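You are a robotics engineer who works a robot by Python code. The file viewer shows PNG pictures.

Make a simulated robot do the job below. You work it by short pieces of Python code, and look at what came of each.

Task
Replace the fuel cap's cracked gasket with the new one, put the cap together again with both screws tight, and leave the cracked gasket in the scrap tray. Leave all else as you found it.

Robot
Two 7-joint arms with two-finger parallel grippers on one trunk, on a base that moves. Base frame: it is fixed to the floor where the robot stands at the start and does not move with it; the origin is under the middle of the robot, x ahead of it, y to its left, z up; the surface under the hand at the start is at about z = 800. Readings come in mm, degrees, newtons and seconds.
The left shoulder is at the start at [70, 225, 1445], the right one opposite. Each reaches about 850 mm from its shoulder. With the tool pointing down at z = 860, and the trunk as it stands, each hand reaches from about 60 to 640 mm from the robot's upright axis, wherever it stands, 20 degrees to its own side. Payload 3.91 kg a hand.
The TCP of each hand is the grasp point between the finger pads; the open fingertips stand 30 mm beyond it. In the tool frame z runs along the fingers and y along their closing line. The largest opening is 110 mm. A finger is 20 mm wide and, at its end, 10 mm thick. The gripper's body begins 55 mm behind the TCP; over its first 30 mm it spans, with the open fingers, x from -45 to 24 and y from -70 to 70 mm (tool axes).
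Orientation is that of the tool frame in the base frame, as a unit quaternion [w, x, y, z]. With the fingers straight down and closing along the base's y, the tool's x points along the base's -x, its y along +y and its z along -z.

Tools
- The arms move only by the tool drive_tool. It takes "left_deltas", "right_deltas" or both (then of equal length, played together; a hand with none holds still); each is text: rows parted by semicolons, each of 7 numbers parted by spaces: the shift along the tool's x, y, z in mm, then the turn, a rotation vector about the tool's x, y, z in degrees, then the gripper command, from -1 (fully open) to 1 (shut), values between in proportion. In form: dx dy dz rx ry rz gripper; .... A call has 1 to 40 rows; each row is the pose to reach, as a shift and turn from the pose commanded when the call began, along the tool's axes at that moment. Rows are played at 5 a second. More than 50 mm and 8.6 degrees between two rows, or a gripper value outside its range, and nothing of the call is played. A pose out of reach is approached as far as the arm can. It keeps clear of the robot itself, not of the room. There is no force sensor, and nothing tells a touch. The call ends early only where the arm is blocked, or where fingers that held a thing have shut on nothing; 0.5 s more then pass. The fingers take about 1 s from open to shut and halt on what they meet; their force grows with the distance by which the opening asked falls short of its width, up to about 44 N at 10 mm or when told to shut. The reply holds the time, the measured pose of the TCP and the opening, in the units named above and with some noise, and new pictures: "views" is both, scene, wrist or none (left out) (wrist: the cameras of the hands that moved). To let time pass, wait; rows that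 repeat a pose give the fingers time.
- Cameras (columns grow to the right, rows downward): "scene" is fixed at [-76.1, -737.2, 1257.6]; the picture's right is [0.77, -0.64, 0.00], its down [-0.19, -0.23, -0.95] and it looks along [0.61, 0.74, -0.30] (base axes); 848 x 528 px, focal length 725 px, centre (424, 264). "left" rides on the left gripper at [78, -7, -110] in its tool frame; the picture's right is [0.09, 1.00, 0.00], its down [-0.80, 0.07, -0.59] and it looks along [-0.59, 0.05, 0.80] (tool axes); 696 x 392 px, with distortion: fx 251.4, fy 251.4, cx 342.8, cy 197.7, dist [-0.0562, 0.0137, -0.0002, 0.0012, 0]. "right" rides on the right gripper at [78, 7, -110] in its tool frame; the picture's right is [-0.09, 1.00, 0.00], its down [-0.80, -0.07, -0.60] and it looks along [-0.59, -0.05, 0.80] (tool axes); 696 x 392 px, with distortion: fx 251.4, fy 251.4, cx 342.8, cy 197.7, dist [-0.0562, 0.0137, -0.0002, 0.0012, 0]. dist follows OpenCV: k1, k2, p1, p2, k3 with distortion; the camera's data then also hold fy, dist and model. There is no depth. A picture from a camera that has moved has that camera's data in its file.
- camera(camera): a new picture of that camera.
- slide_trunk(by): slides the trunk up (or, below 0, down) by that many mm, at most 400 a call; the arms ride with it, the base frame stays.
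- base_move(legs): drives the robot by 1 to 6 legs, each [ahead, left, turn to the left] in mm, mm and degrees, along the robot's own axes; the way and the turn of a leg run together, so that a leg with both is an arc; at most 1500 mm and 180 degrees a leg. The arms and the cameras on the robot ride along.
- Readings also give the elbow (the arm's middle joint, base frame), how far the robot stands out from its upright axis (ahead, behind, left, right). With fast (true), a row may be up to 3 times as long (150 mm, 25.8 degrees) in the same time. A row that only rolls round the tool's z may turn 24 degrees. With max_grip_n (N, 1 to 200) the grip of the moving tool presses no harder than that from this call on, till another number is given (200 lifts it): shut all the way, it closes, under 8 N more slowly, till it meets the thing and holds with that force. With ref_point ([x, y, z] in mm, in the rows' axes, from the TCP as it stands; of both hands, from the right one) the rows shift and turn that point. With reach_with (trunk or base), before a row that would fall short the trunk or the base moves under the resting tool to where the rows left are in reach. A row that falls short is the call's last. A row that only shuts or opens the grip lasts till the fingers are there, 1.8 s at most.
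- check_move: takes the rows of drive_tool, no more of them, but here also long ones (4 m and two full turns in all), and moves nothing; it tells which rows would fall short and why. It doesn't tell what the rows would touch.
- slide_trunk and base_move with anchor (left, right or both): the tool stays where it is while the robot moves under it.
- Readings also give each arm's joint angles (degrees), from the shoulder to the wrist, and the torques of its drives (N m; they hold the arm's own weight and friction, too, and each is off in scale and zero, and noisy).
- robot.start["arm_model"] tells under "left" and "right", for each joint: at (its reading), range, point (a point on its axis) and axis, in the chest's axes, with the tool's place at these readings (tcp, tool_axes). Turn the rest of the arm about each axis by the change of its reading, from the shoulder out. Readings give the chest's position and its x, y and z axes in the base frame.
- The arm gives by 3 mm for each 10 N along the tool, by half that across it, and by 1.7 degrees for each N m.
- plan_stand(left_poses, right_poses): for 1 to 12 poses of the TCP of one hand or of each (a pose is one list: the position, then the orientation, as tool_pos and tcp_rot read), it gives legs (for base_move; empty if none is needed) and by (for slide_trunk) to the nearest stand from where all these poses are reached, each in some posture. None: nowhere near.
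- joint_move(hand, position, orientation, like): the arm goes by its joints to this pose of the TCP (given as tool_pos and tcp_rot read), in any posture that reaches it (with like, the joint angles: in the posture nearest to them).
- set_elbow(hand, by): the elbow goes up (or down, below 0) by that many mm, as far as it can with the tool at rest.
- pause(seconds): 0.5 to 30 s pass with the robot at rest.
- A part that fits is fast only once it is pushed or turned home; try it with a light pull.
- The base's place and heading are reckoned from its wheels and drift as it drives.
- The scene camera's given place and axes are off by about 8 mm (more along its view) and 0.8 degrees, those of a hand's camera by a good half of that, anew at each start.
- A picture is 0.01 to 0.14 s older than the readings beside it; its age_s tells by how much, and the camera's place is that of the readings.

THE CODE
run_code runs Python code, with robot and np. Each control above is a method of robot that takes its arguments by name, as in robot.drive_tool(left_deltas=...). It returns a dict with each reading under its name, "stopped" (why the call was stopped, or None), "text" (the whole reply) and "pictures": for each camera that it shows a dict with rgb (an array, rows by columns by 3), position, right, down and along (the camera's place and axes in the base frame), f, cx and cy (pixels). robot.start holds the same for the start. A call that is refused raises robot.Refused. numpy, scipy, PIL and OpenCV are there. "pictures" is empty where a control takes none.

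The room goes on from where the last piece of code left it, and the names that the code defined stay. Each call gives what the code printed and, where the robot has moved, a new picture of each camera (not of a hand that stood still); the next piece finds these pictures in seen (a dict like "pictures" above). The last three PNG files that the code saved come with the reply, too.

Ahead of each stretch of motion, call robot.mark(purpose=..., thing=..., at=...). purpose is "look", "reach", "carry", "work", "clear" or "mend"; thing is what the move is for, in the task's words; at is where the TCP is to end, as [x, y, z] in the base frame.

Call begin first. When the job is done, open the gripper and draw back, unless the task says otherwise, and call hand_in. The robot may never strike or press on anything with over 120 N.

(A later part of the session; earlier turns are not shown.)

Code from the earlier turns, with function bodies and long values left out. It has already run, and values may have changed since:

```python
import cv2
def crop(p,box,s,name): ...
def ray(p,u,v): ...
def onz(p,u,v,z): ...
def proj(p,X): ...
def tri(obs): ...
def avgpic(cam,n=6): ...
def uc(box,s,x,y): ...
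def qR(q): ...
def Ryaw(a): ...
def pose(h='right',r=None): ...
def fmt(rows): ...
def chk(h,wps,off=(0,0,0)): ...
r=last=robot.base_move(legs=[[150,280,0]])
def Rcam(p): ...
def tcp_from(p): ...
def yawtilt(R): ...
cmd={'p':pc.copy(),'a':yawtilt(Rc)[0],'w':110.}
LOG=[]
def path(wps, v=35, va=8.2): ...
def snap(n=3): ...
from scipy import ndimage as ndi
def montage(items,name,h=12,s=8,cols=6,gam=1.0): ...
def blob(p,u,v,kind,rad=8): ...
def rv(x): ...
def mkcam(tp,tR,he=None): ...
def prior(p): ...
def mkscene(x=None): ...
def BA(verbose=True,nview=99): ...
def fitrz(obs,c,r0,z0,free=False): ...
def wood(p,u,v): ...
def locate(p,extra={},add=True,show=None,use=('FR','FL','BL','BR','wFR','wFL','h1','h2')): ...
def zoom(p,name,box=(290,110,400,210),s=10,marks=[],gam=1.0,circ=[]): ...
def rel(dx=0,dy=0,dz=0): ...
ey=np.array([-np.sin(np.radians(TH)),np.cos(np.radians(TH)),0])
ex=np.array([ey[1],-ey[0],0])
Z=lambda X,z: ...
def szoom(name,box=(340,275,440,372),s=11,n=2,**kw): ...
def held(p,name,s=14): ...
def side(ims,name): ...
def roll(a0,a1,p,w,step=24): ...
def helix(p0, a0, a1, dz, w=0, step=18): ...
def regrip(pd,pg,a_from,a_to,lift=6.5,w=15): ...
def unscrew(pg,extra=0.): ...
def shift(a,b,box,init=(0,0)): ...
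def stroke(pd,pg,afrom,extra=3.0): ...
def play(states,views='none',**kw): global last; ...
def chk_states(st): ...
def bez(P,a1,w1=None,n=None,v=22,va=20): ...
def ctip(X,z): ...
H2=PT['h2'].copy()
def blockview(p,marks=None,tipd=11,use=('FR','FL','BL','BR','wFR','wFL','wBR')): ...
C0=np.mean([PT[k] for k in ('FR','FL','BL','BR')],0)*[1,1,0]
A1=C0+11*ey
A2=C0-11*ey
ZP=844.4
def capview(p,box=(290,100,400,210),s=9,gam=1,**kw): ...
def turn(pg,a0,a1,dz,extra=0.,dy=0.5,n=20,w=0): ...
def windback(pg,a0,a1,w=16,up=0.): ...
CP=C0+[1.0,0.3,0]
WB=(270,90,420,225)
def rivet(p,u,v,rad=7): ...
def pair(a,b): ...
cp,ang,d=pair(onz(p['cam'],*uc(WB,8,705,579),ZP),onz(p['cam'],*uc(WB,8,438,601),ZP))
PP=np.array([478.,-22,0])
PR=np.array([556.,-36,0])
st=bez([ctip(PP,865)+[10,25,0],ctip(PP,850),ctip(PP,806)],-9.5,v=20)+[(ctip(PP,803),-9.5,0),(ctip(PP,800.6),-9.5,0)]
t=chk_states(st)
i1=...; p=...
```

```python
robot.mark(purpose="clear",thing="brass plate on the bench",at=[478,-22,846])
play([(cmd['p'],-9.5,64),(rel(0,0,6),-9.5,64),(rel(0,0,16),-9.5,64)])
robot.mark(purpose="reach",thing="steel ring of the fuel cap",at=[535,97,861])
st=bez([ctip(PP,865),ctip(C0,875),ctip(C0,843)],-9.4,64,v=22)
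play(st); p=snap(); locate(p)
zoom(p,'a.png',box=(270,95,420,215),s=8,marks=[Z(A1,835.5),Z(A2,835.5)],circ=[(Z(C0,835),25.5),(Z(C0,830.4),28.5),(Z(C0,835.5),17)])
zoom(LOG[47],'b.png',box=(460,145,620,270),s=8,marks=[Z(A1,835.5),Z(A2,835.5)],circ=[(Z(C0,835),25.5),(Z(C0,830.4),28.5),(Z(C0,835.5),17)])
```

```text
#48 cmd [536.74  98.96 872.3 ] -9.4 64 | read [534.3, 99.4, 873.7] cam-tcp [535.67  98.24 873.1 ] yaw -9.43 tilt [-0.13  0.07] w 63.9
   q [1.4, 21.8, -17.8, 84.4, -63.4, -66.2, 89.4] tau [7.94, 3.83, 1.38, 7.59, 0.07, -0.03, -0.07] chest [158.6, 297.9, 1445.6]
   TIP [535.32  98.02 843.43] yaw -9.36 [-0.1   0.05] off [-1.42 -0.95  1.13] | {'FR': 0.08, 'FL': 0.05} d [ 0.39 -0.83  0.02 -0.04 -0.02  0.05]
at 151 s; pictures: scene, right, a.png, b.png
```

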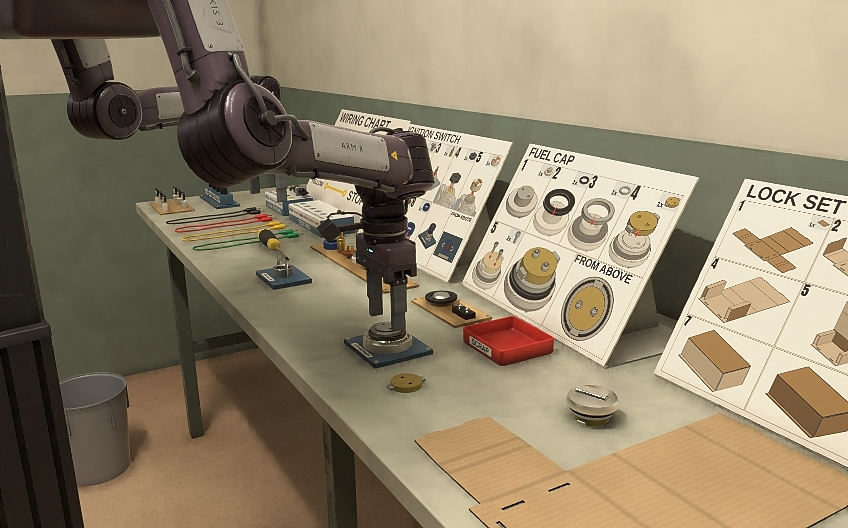

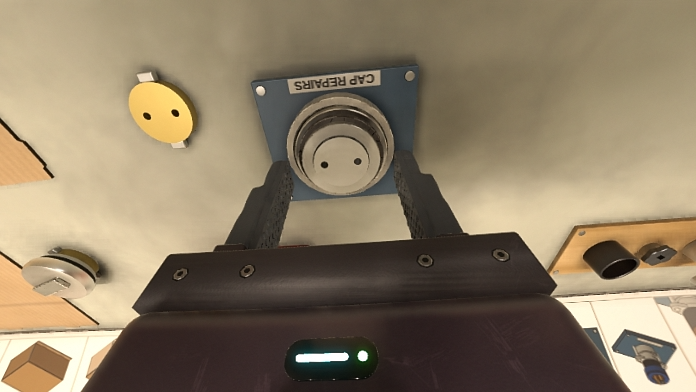

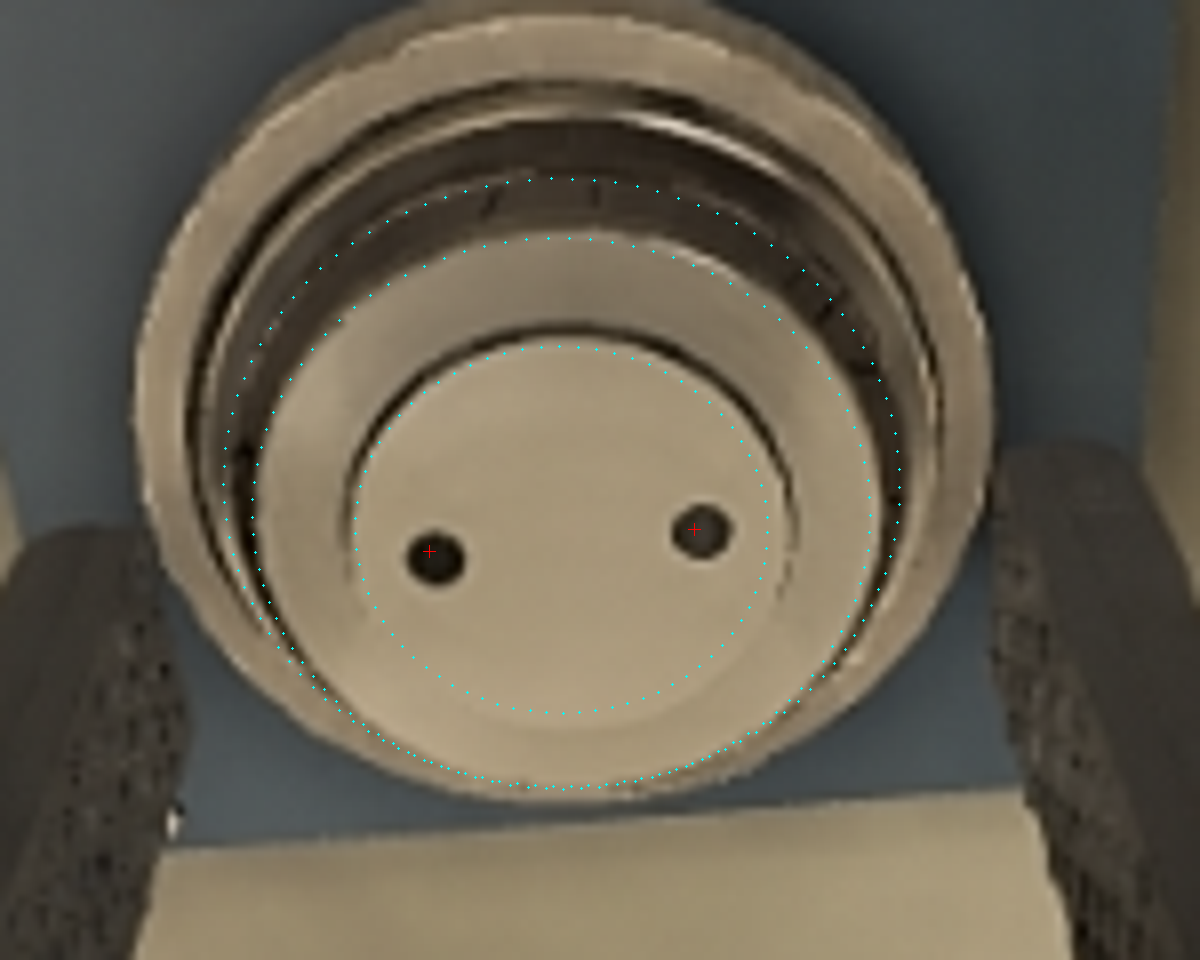

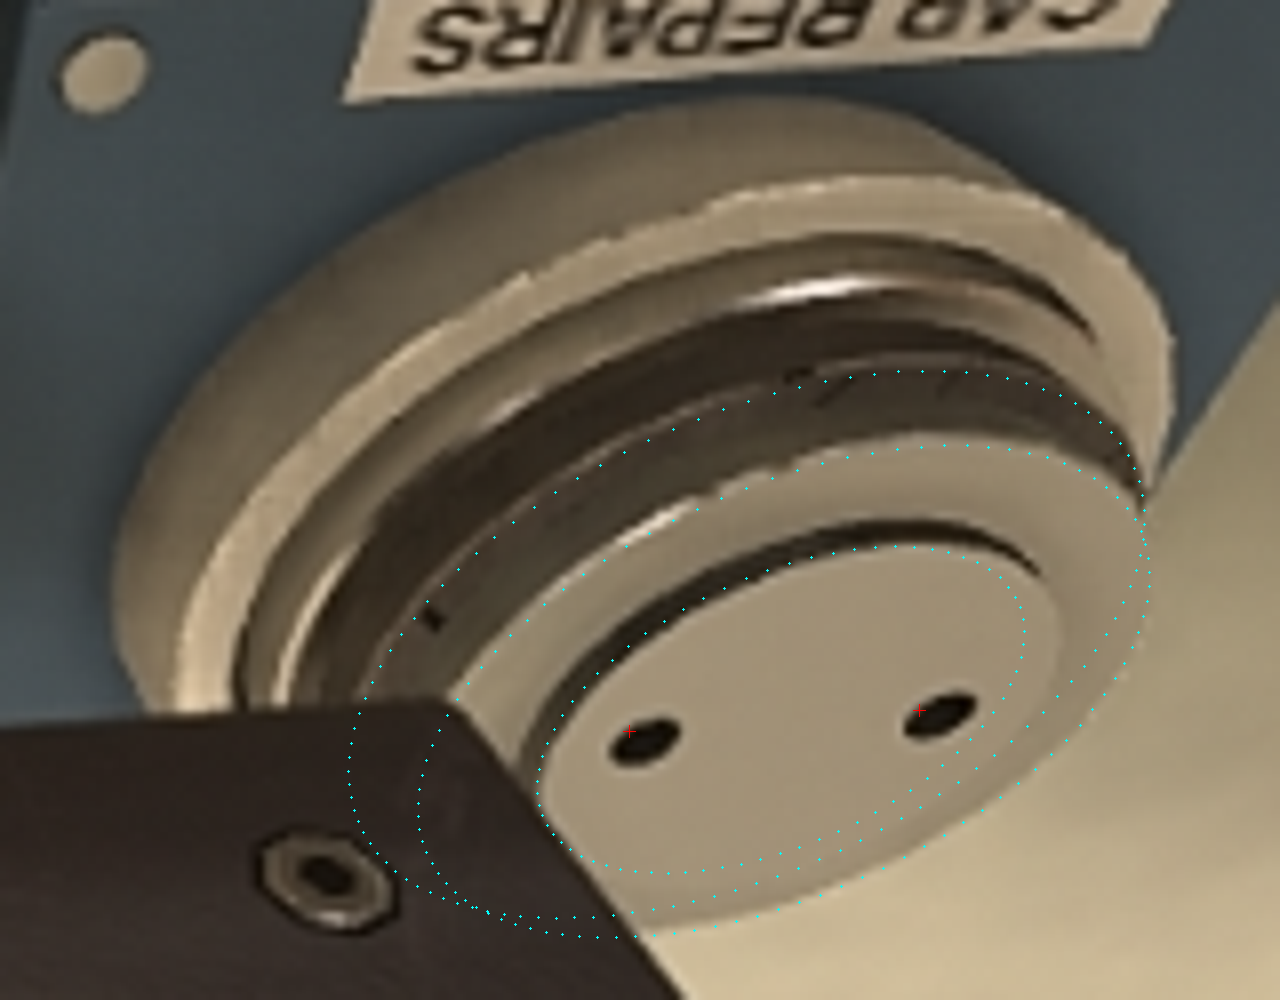

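```python
ca=LOG[48]['cam']; cb=LOG[47]['cam']; SC=mkscene()
a=lambda x,y:(ca,*uc((270,95),8,x,y)); b=lambda x,y:(cb,*uc((460,145),8,x,y)); s_=lambda x,y:(SC,*uc((340,275),11,x,y))
B1=tri([a(702,531),b(940,716),s_(478,542)]); B2=tri([a(436,559),b(645,742),s_(553,588)]); print(B1,B2,pair(B1[0],B2[0]))
print('boss',fitrz([a(565,338),a(352,530),a(786,520),a(570,728),b(900,543),b(1062,630),b(540,790),b(700,604),b(680,888)],C0,18,836,True))
print('ring in',fitrz([a(565,321),a(341,510),a(799,520),b(900,518),b(700,578),b(522,760)],C0+[.4,.4,0],18.5,835))
print('ring',fitrz([a(565,229),a(257,520),a(880,510),a(570,790),b(930,431),b(640,529),b(447,700),b(1148,570),b(680,928),b(950,838)],C0,26,835,True))
print('gasket top',fitrz([a(565,173),a(228,500),a(905,490),b(900,356),b(600,447),b(365,660),b(1148,500)],C0+[.4,.4,0],28,830))
print('gasket bottom',fitrz([a(565,120),b(860,314),b(600,383),s_(520,722)],C0+[.4,.4,0],28,826))
```

```text
(array([536.05, 108.34, 836.61]), [0.03, 0.04, 0.07]) (array([532.83,  86.56, 836.95]), [0.1, 0.29, 0.3]) (array([534.44,  97.45, 836.78]), -8.4, 22.02)
boss (array([ 18.  , 836.33, 534.57,  97.56]), array([-0.08, -0.14, -0.22,  0.14, -0.04,  0.22, -0.05,  0.2 , -0.03]))
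ring in (array([ 19.  , 834.92]), array([ 0.16, -0.2 ,  0.16,  0.44, -0.01, -0.55]))
ring (array([ 26.02, 834.38, 534.73,  97.38]), array([ 0.02, -0.25, -0.21, -0.02,  0.43, -0.  ,  0.15, -0.62, -0.37,
        0.87]))
gasket top (array([ 29.06, 829.02]), array([-0.28, -0.1 , -0.39,  0.09,  0.05,  0.21,  0.42]))
gasket bottom (array([ 32.  , 826.83]), array([ 0.19, -0.59,  0.45, -0.04]))
at 151 s; pictures: none, as the robot has not moved
```

```python
CB=np.array([534.6,97.45,0]); ZB=836.5
OFF=np.array([-2.0,-1.7,0.8])
tg=ctip(CB,830.2)
play([(ctip(CB,839),-9.4,57),(ctip(CB,835),-9.4,57),(ctip(CB,832),-9.4,57),(tg,-9.4,57),(tg,-9.4,0)],max_grip_n=20); p=snap(); i1=capview(p,box=WB,s=5)
if 49<last['right_width']<53:
    robot.mark(purpose="carry",thing="steel ring to the bench",at=[556,-36,831])
    play(path([(rel(0,0,9),None,0,3),(rel(0,0,20),None,0,6)])); p=snap(); i2=capview(p,box=WB,s=5)
    side([i1,i2],'a.png')
szoom('c.png')
```

```text
#49 cmd [536.6   99.15 859.4 ] -9.4 0 | read [533.4, 97.7, 860.8] cam-tcp [536.07  98.08 859.78] yaw -9.41 tilt [-0.18  0.23] w 49.7
   q [1.8, 22.7, -20.1, 82.5, -59.2, -64.1, 87.0] tau [8.27, 2.22, 1.0, 7.69, 0.12, 0.21, -0.1] chest [158.1, 297.6, 1445.7]
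   TIP [534.38  98.12 830.33] yaw -9.39 [-0.16  0.24] off [-2.22 -1.03  0.93] | {'FR': 0.03, 'FL': 0.06} d [-0.27  0.1   0.04  0.    0.02  0.02]
#50 cmd [536.6   99.15 879.4 ] -9.4 0.0 | read [535.5, 97.9, 880.1] cam-tcp [535.27  97.75 878.8 ] yaw -9.50 tilt [-0.07  0.33] w 49.7
   q [1.0, 21.2, -16.2, 85.3, -65.6, -66.9, 90.3] tau [9.47, 3.15, 1.68, 7.63, -0.03, -0.07, -0.09] chest [158.6, 298.1, 1445.6]
   TIP [535.01  97.91 849.09] yaw -9.42 [-0.15  0.22] off [-1.59 -1.24 -0.31] | {'FR': 0.09, 'FL': 0.13} d [-0.29 -0.03 -0.36 -0.01  0.01  0.04]
at 155 s; pictures: scene, right, a.png, c.png
```

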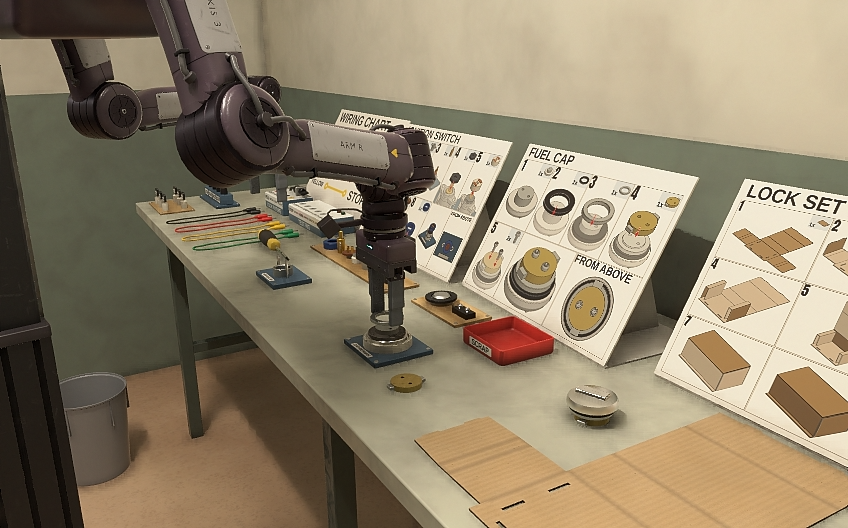

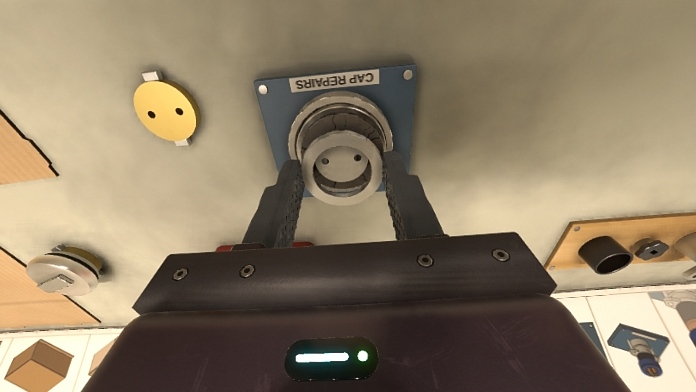

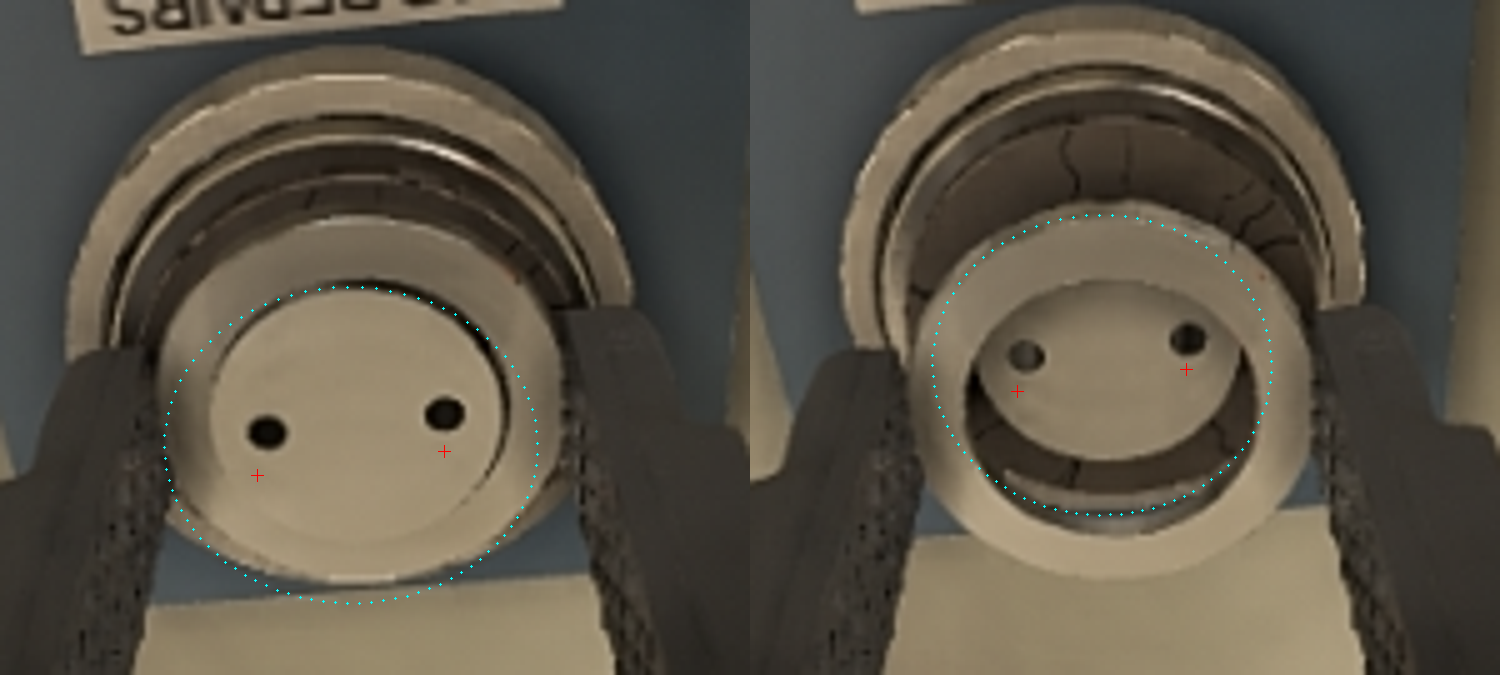

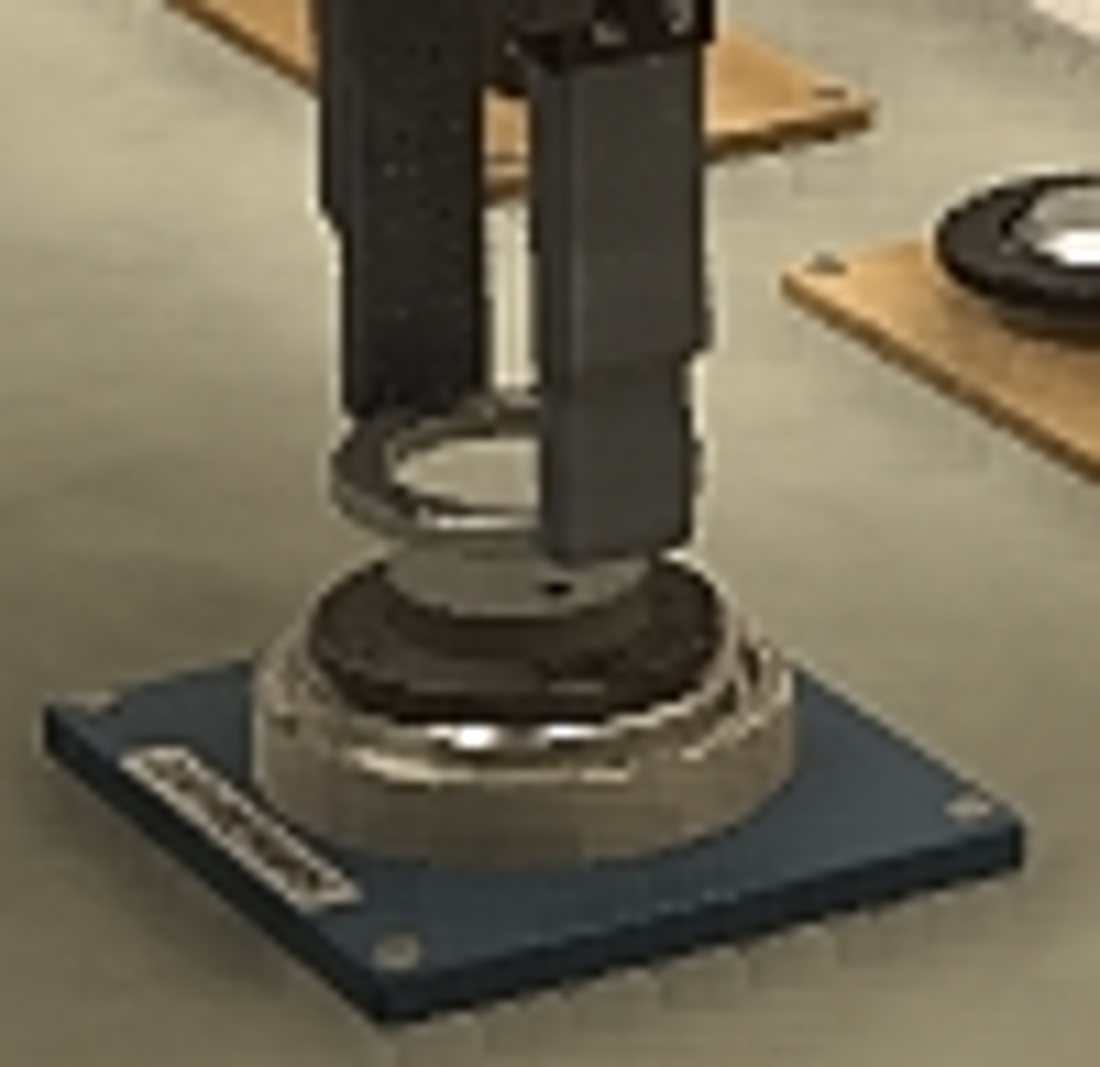

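```python
st=bez([ctip(PR,860)+[-5,25,0],ctip(PR,845),ctip(PR,806)],-9.4,v=20)+[(ctip(PR,803),-9.4,0),(ctip(PR,800.5),-9.4,0)]
t=chk_states(st); print(t)
if 'every' in t:
    play(st); p=snap(); i1=capview(p,box=WB,s=5)
    q=avgpic('scene',2); q['cam']=mkscene(); i3=zoom(q,None,(420,335,500,400),9,circ=[(Z(PR,800),26)]); side([i1,i3],'a.png')
    zoom(p,'b.png',box=(490,40,670,190),s=7,circ=[(Z(CB,829.5),29),(Z(CB,825),29),(Z(CB,836.5),18)])
```

```text
every row is in reach
#51 cmd [558.  -34.3 829.7] -9.4 0 | read [556.6, -35.2, 830.5] cam-tcp [557.19 -36.33 830.77] yaw -9.42 tilt [-0.18 -0.29] w 49.7
   q [4.6, 30.8, -13.8, 68.2, -54.9, -51.4, 70.8] tau [9.39, 7.5, 3.31, 6.14, -0.03, 0.01, -0.07] chest [159.3, 296.7, 1444.2]
   TIP [556.27 -36.4  800.38] yaw -9.28 [-0.22 -0.25] off [-1.73 -2.1   0.68] | {'BL': 0.05, 'BR': 0.16} d [-0.5  -0.5  -0.25  0.    0.01  0.02]
at 157 s; pictures: scene, right, a.png, b.png
```

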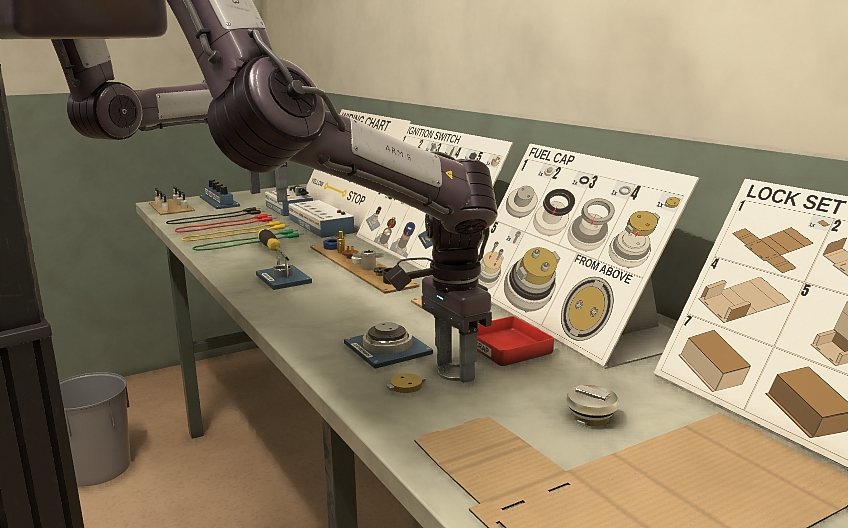

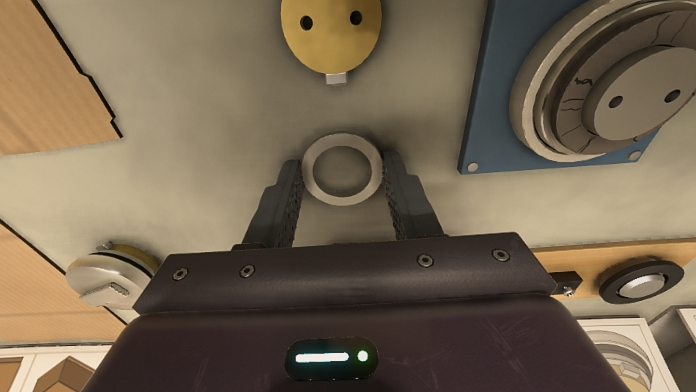

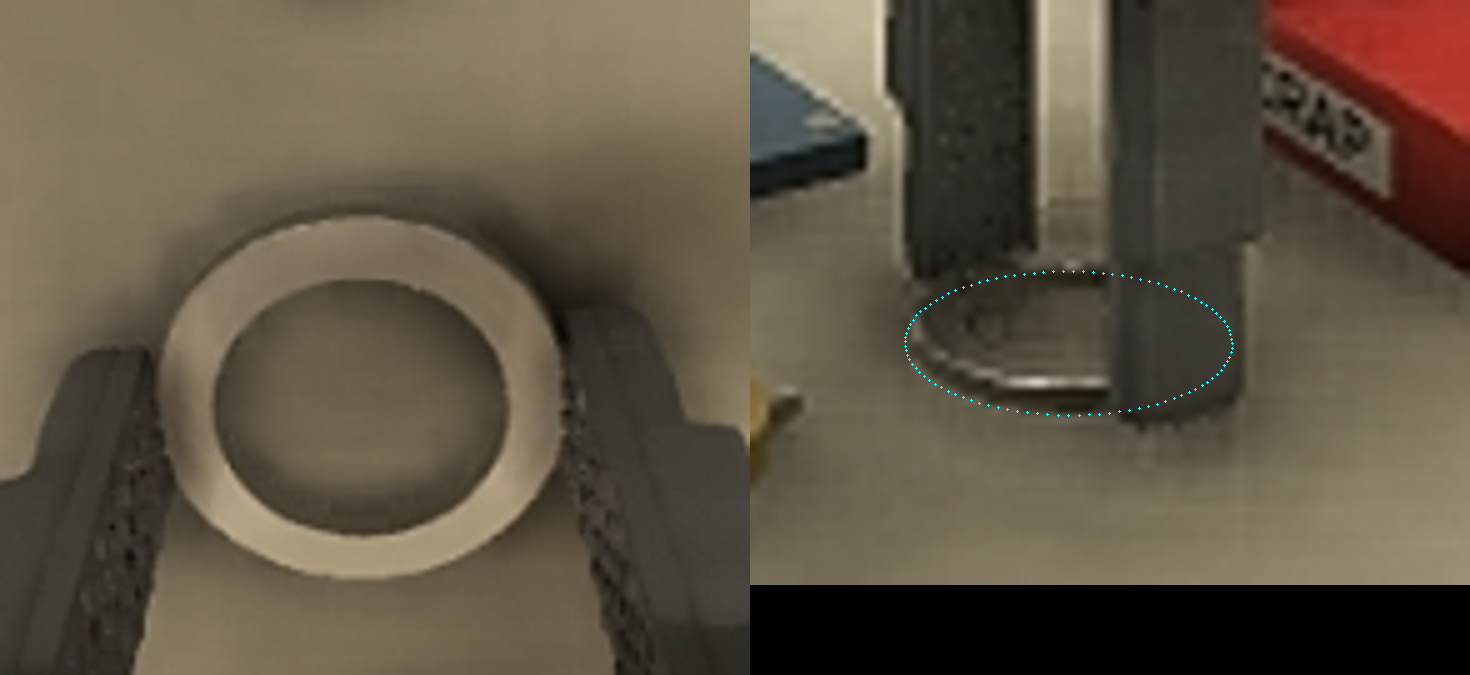

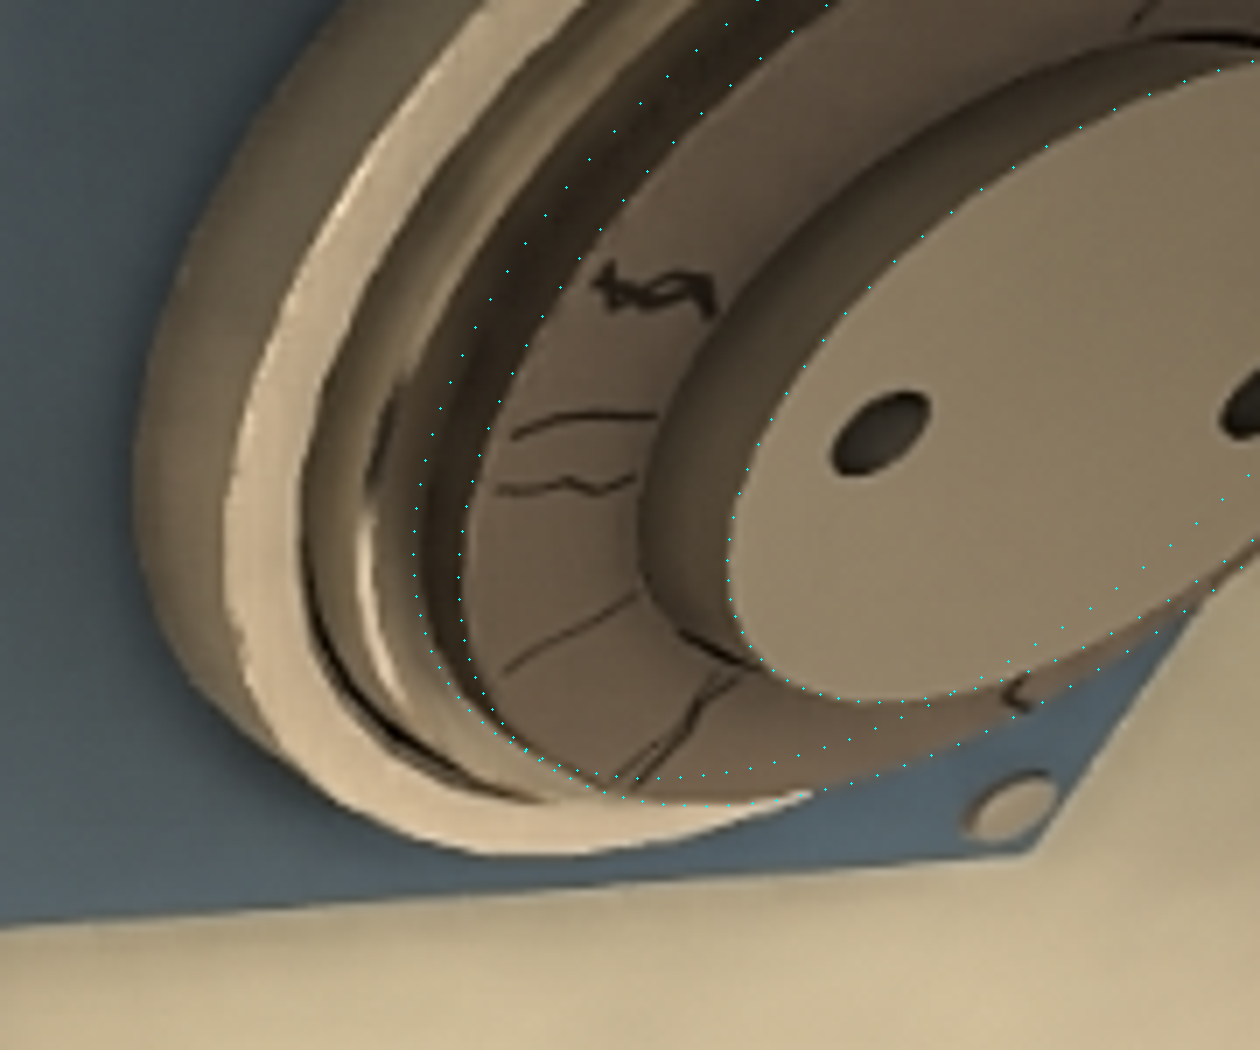

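```python
robot.mark(purpose="clear",thing="steel ring on the bench",at=[556,-36,846])
play([(cmd['p'],-9.4,68),(rel(0,0,6),-9.4,68),(rel(0,0,16),-9.4,68)])
robot.mark(purpose="reach",thing="cracked gasket",at=[535,97,856])
play(bez([ctip(PR,865),ctip(CB,872),ctip(CB,839)],-9.4,68,v=22)); p=snap(); locate(p)
zoom(p,'a.png',box=(270,95,420,215),s=6,circ=[(Z(CB,830),29),(Z(CB,836.5),18)])
zoom(LOG[28],'b.png',box=(460,95,660,250),s=5)
q=szoom('c.png',box=(425,305,565,395),s=8)
```

```text
#52 cmd [536.6   99.15 868.2 ] -9.4 68 | read [535.0, 96.8, 869.0] cam-tcp [536.05  98.08 868.91] yaw -9.37 tilt [-0.04  0.1 ] w 68.1
   q [1.5, 22.4, -18.7, 84.0, -61.8, -65.4, 88.6] tau [8.14, 4.23, 2.17, 7.83, -0.02, -0.01, -0.09] chest [158.5, 297.8, 1445.4]
   TIP [535.29  97.32 839.19] yaw -9.31 [0.   0.03] off [-1.31 -1.83  0.99] | {'FR': 0.12, 'FL': 0.07} d [-0.24 -0.13  0.23 -0.02  0.03  0.02]
at 161 s; pictures: scene, right, a.png, b.png, c.png
```

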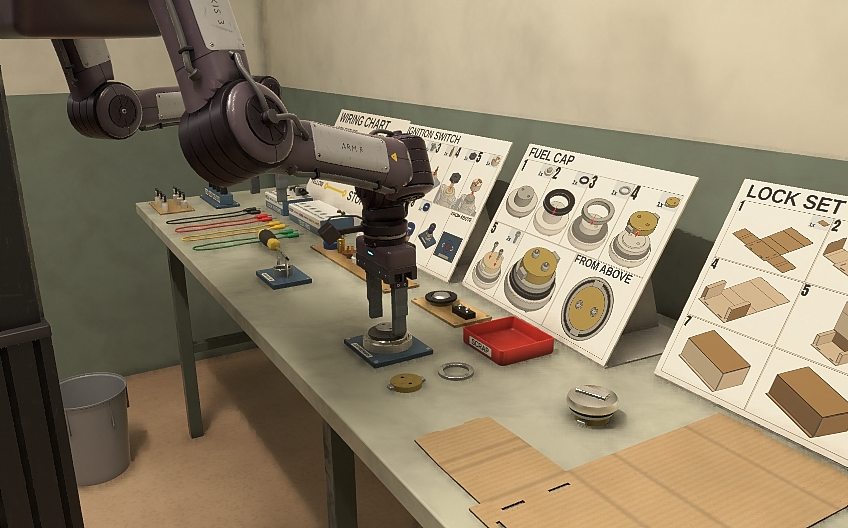

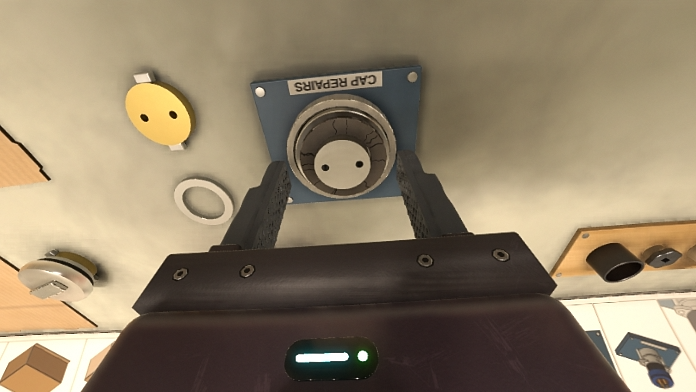

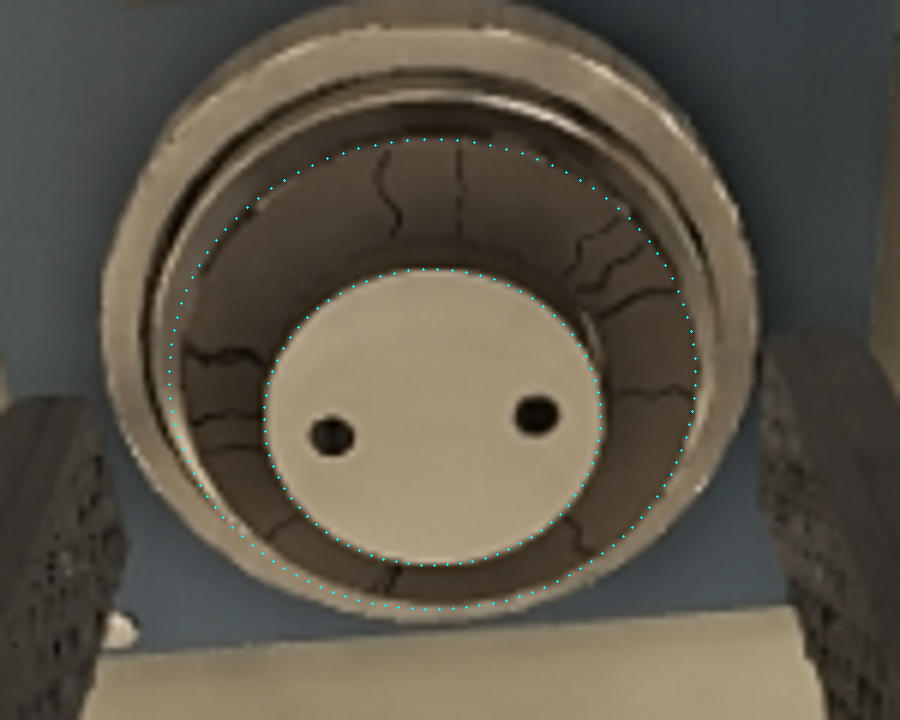

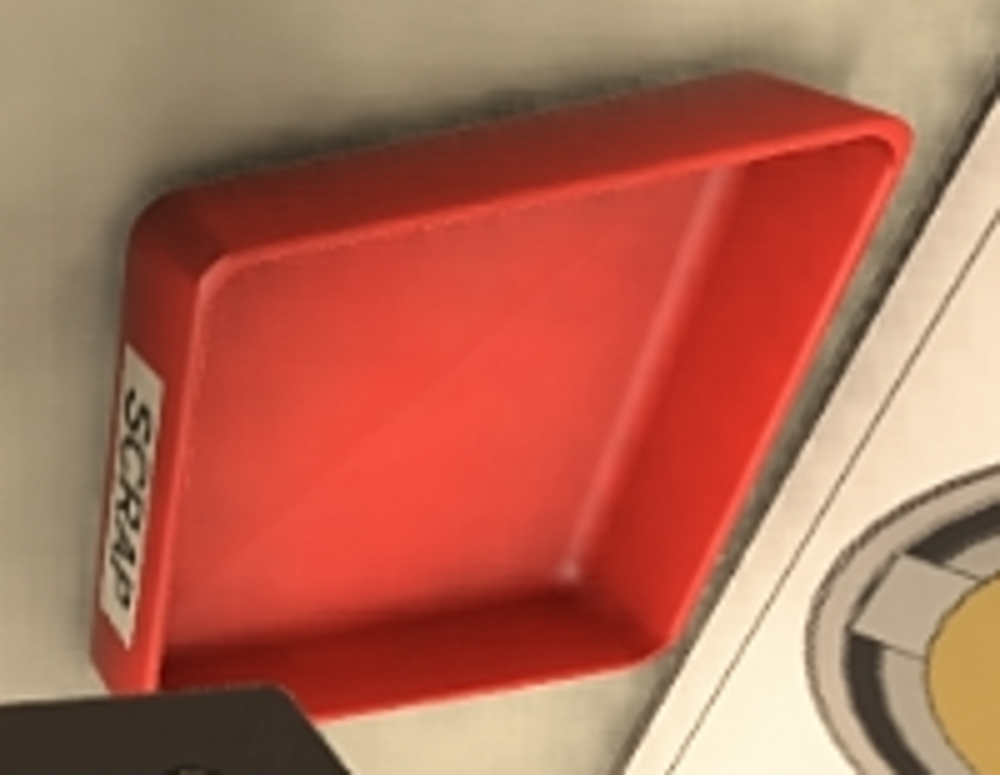

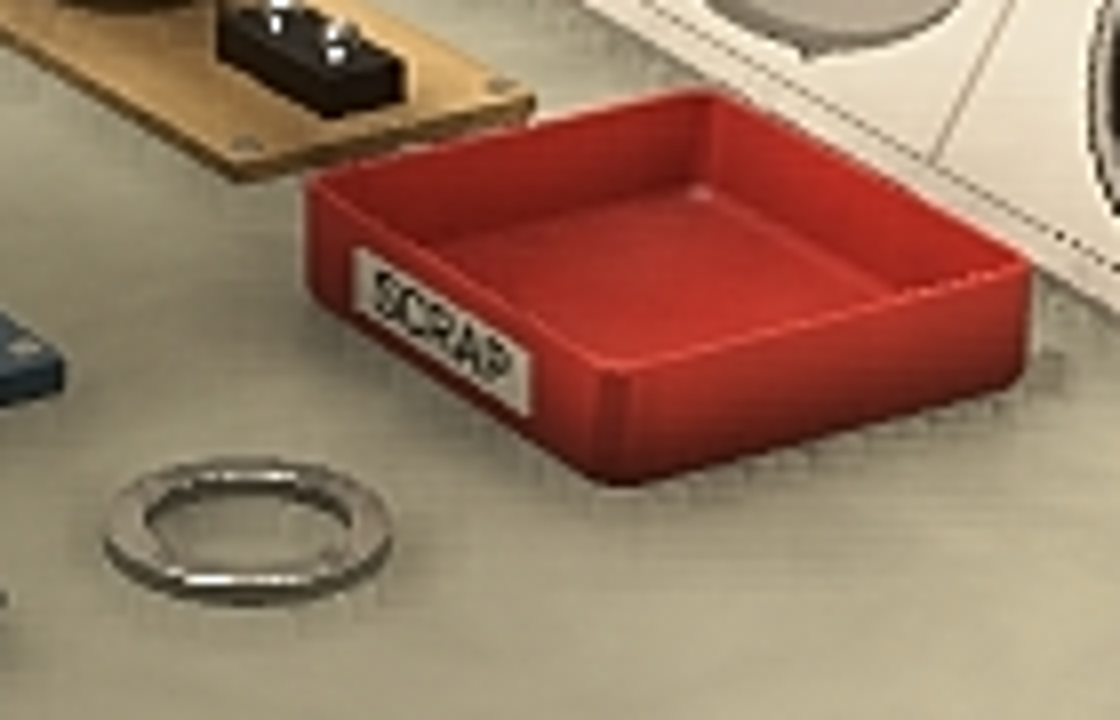

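```python
a=lambda x,y:(LOG[28]['cam'],*uc((460,95),5,x,y)); s_=lambda x,y:(SC,*uc((425,305),8,x,y))
cs=[tri([a(208,265),s_(312,181)]),tri([a(903,130),s_(706,91)]),tri([a(662,648),s_(1028,258)])]; print(cs)
zr=np.mean([c[0][2] for c in cs]); c4=onz(*s_(612,367),zr); print(c4, 'floor',onz(*a(569,571),803),onz(*s_(700,191),803))
TR=(cs[0][0]+cs[1][0]+cs[2][0]+c4)/4; print(TR)
print('inner',[((onz(*a(x,y),zr)-TR)@ex,(onz(*a(x,y),zr)-TR)@ey) for x,y in [(560,200),(500,686),(182,480),(775,420)]])
OFF=np.array([-1.8,-1.6,0.9]); CG=CB+[0.1,0.5,0]
tg=ctip(CG,826.0)
play([(ctip(CG,834),-9.4,63),(ctip(CG,830),-9.4,63),(ctip(CG,827.5),-9.4,63),(tg,-9.4,63),(tg,-9.4,0)],max_grip_n=20); p=snap(); i1=capview(p,box=WB,s=5)
if 52<last['right_width']<59:
    robot.mark(purpose="carry",thing="cracked gasket to the scrap tray",at=[float(TR[0]),float(TR[1]),835])
    play(path([(rel(0,0,6),None,0,2)])); p=snap(); i2=capview(p,box=WB,s=5)
    side([i1,i2],'a.png')
szoom('c.png',circ=[(Z(CB,836.5),18)])
```

```text
[(array([639.52,  37.69, 824.3 ]), [0.64, 0.64]), (array([732.19,  19.62, 824.97]), [0.12, 0.12]), (array([713.83, -81.17, 825.24]), [0.17, 0.17])]
[620.39 -64.05 824.84] floor [712.01 -79.51 803.  ] [731.58  20.13 803.  ]
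[676.48 -21.98 824.84]
inner [(np.float64(2.7972608903460765), np.float64(51.15534010044062)), (np.float64(18.05337586133364), np.float64(-54.82957961131292)), (np.float64(-47.66333379682173), np.float64(13.415001783083756)), (np.float64(48.77506765661445), np.float64(-0.35953030883061066))]
#53 cmd [536.5   99.55 855.1 ] -9.4 0 | read [533.6, 97.1, 856.3] cam-tcp [534.08  97.64 854.36] yaw -9.44 tilt [-0.17  0.03] w 55.7
   q [1.8, 23.2, -21.2, 82.0, -57.5, -63.4, 86.3] tau [6.98, 4.23, 1.46, 7.29, -0.08, -0.03, -0.05] chest [158.5, 297.9, 1445.5]
   TIP [533.61  97.42 825.51] yaw -9.44 [-0.14 -0.05] off [-2.89 -2.13  0.41] | {'FR': 0.12, 'FL': 0.21, 'h1': 0.2} d [-0.15  0.07  0.18 -0.    0.05 -0.07]
#54 cmd [536.5   99.55 861.1 ] -9.4 0.0 | read [534.4, 98.2, 863.0] cam-tcp [534.17  98.64 861.28] yaw -9.41 tilt [-0.24  0.  ] w 55.3
   q [1.7, 22.7, -20.0, 82.7, -59.5, -64.4, 87.2] tau [8.7, 4.27, 2.06, 7.69, -0.04, -0.05, -0.03] chest [158.5, 297.9, 1445.4]
   TIP [534.16  97.87 831.75] yaw -9.31 [-0.21  0.03] off [-2.34 -1.68  0.65] | {'FR': 0.08, 'FL': 0.17} d [-0.01 -0.57 -0.4  -0.03 -0.01  0.04]
at 164 s; pictures: scene, right, a.png, c.png
```

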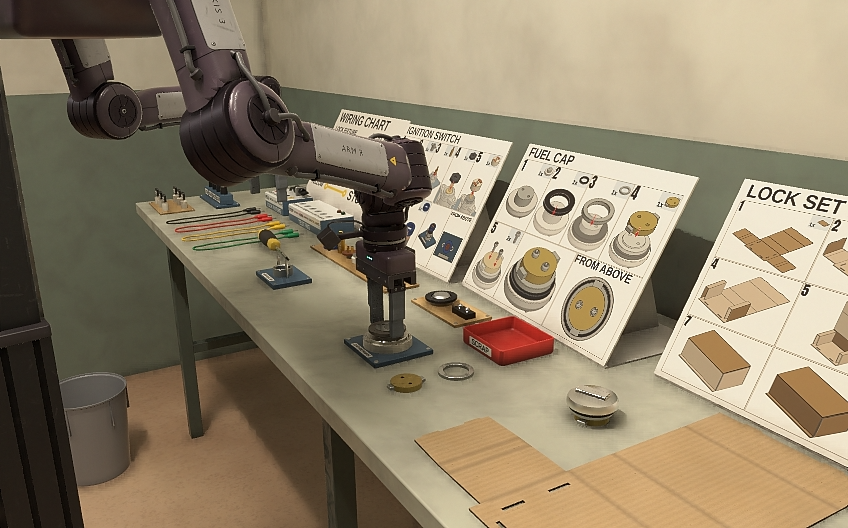

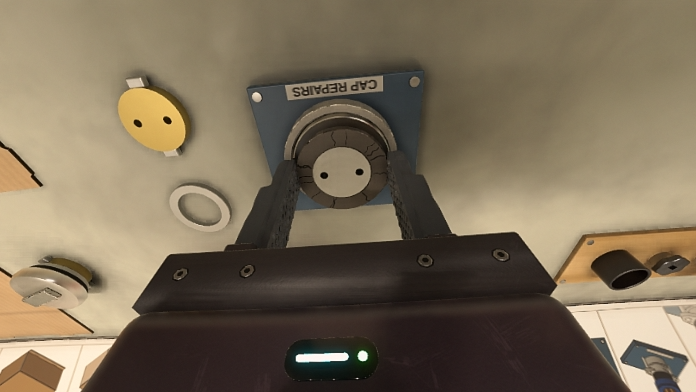

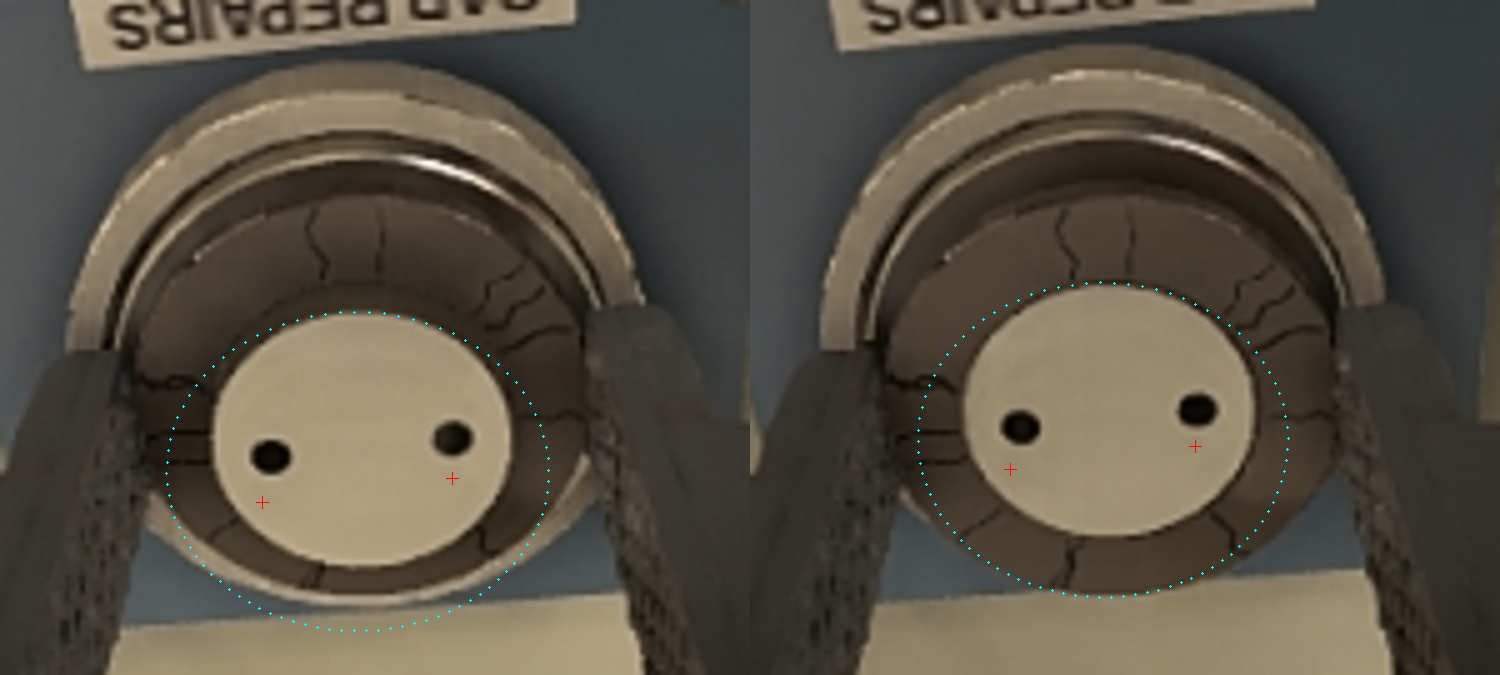

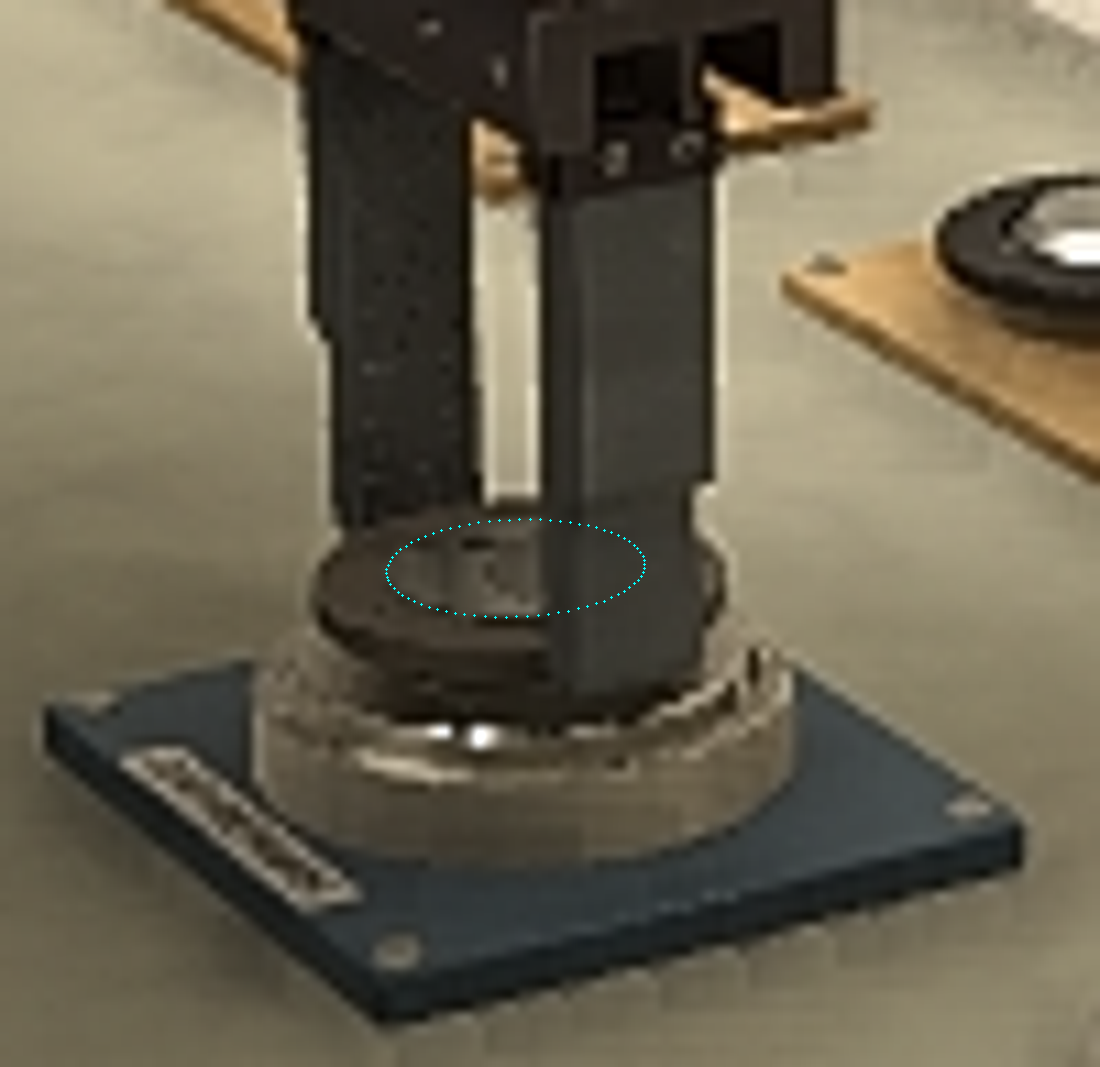

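```python
TR=np.array([676.5,-22.8,0])
play([(rel(0.2,0,3),-9.4,0),(rel(0.2,0,7),-9.4,0),(rel(0.2,0,14),-9.4,0)])
OFF=np.array([-1.9,-1.9,0.3])
st=bez([ctip(CB,870)+[15,-12,0],ctip(TR,880),ctip(TR,832)],-10,v=22)+[(ctip(TR,z),-10,0) for z in (822,813,807,804)]
t=chk_states(st); print(t)
if 'every' in t:
    play(st); p=snap(); locate(p)
    zoom(p,'a.png',box=(240,80,450,250),s=5)
    szoom('c.png',box=(445,295,565,375),s=8)
```

```text
every row is in reach
#55 cmd [678.4 -20.9 833.7] -10 0 | read [677.4, -22.0, 834.7] cam-tcp [678.37 -21.15 834.44] yaw -9.77 tilt [-0.01 -0.16] w 55.3
   q [31.2, 20.8, -20.3, 35.5, -46.9, -50.7, 57.7] tau [16.08, 5.35, 1.66, 6.78, -0.11, -0.02, -0.04] chest [159.6, 297.7, 1445.0]
   TIP [678.06 -21.73 804.51] yaw -9.72 [ 0.01 -0.22] off [-0.34 -0.83  0.81] | {'wFR': 0.42, 'h2': 0.55} d [ 0.17 -0.04 -0.06 -0.02 -0.03  0.04]
at 168 s; pictures: scene, right, a.png, c.png
```

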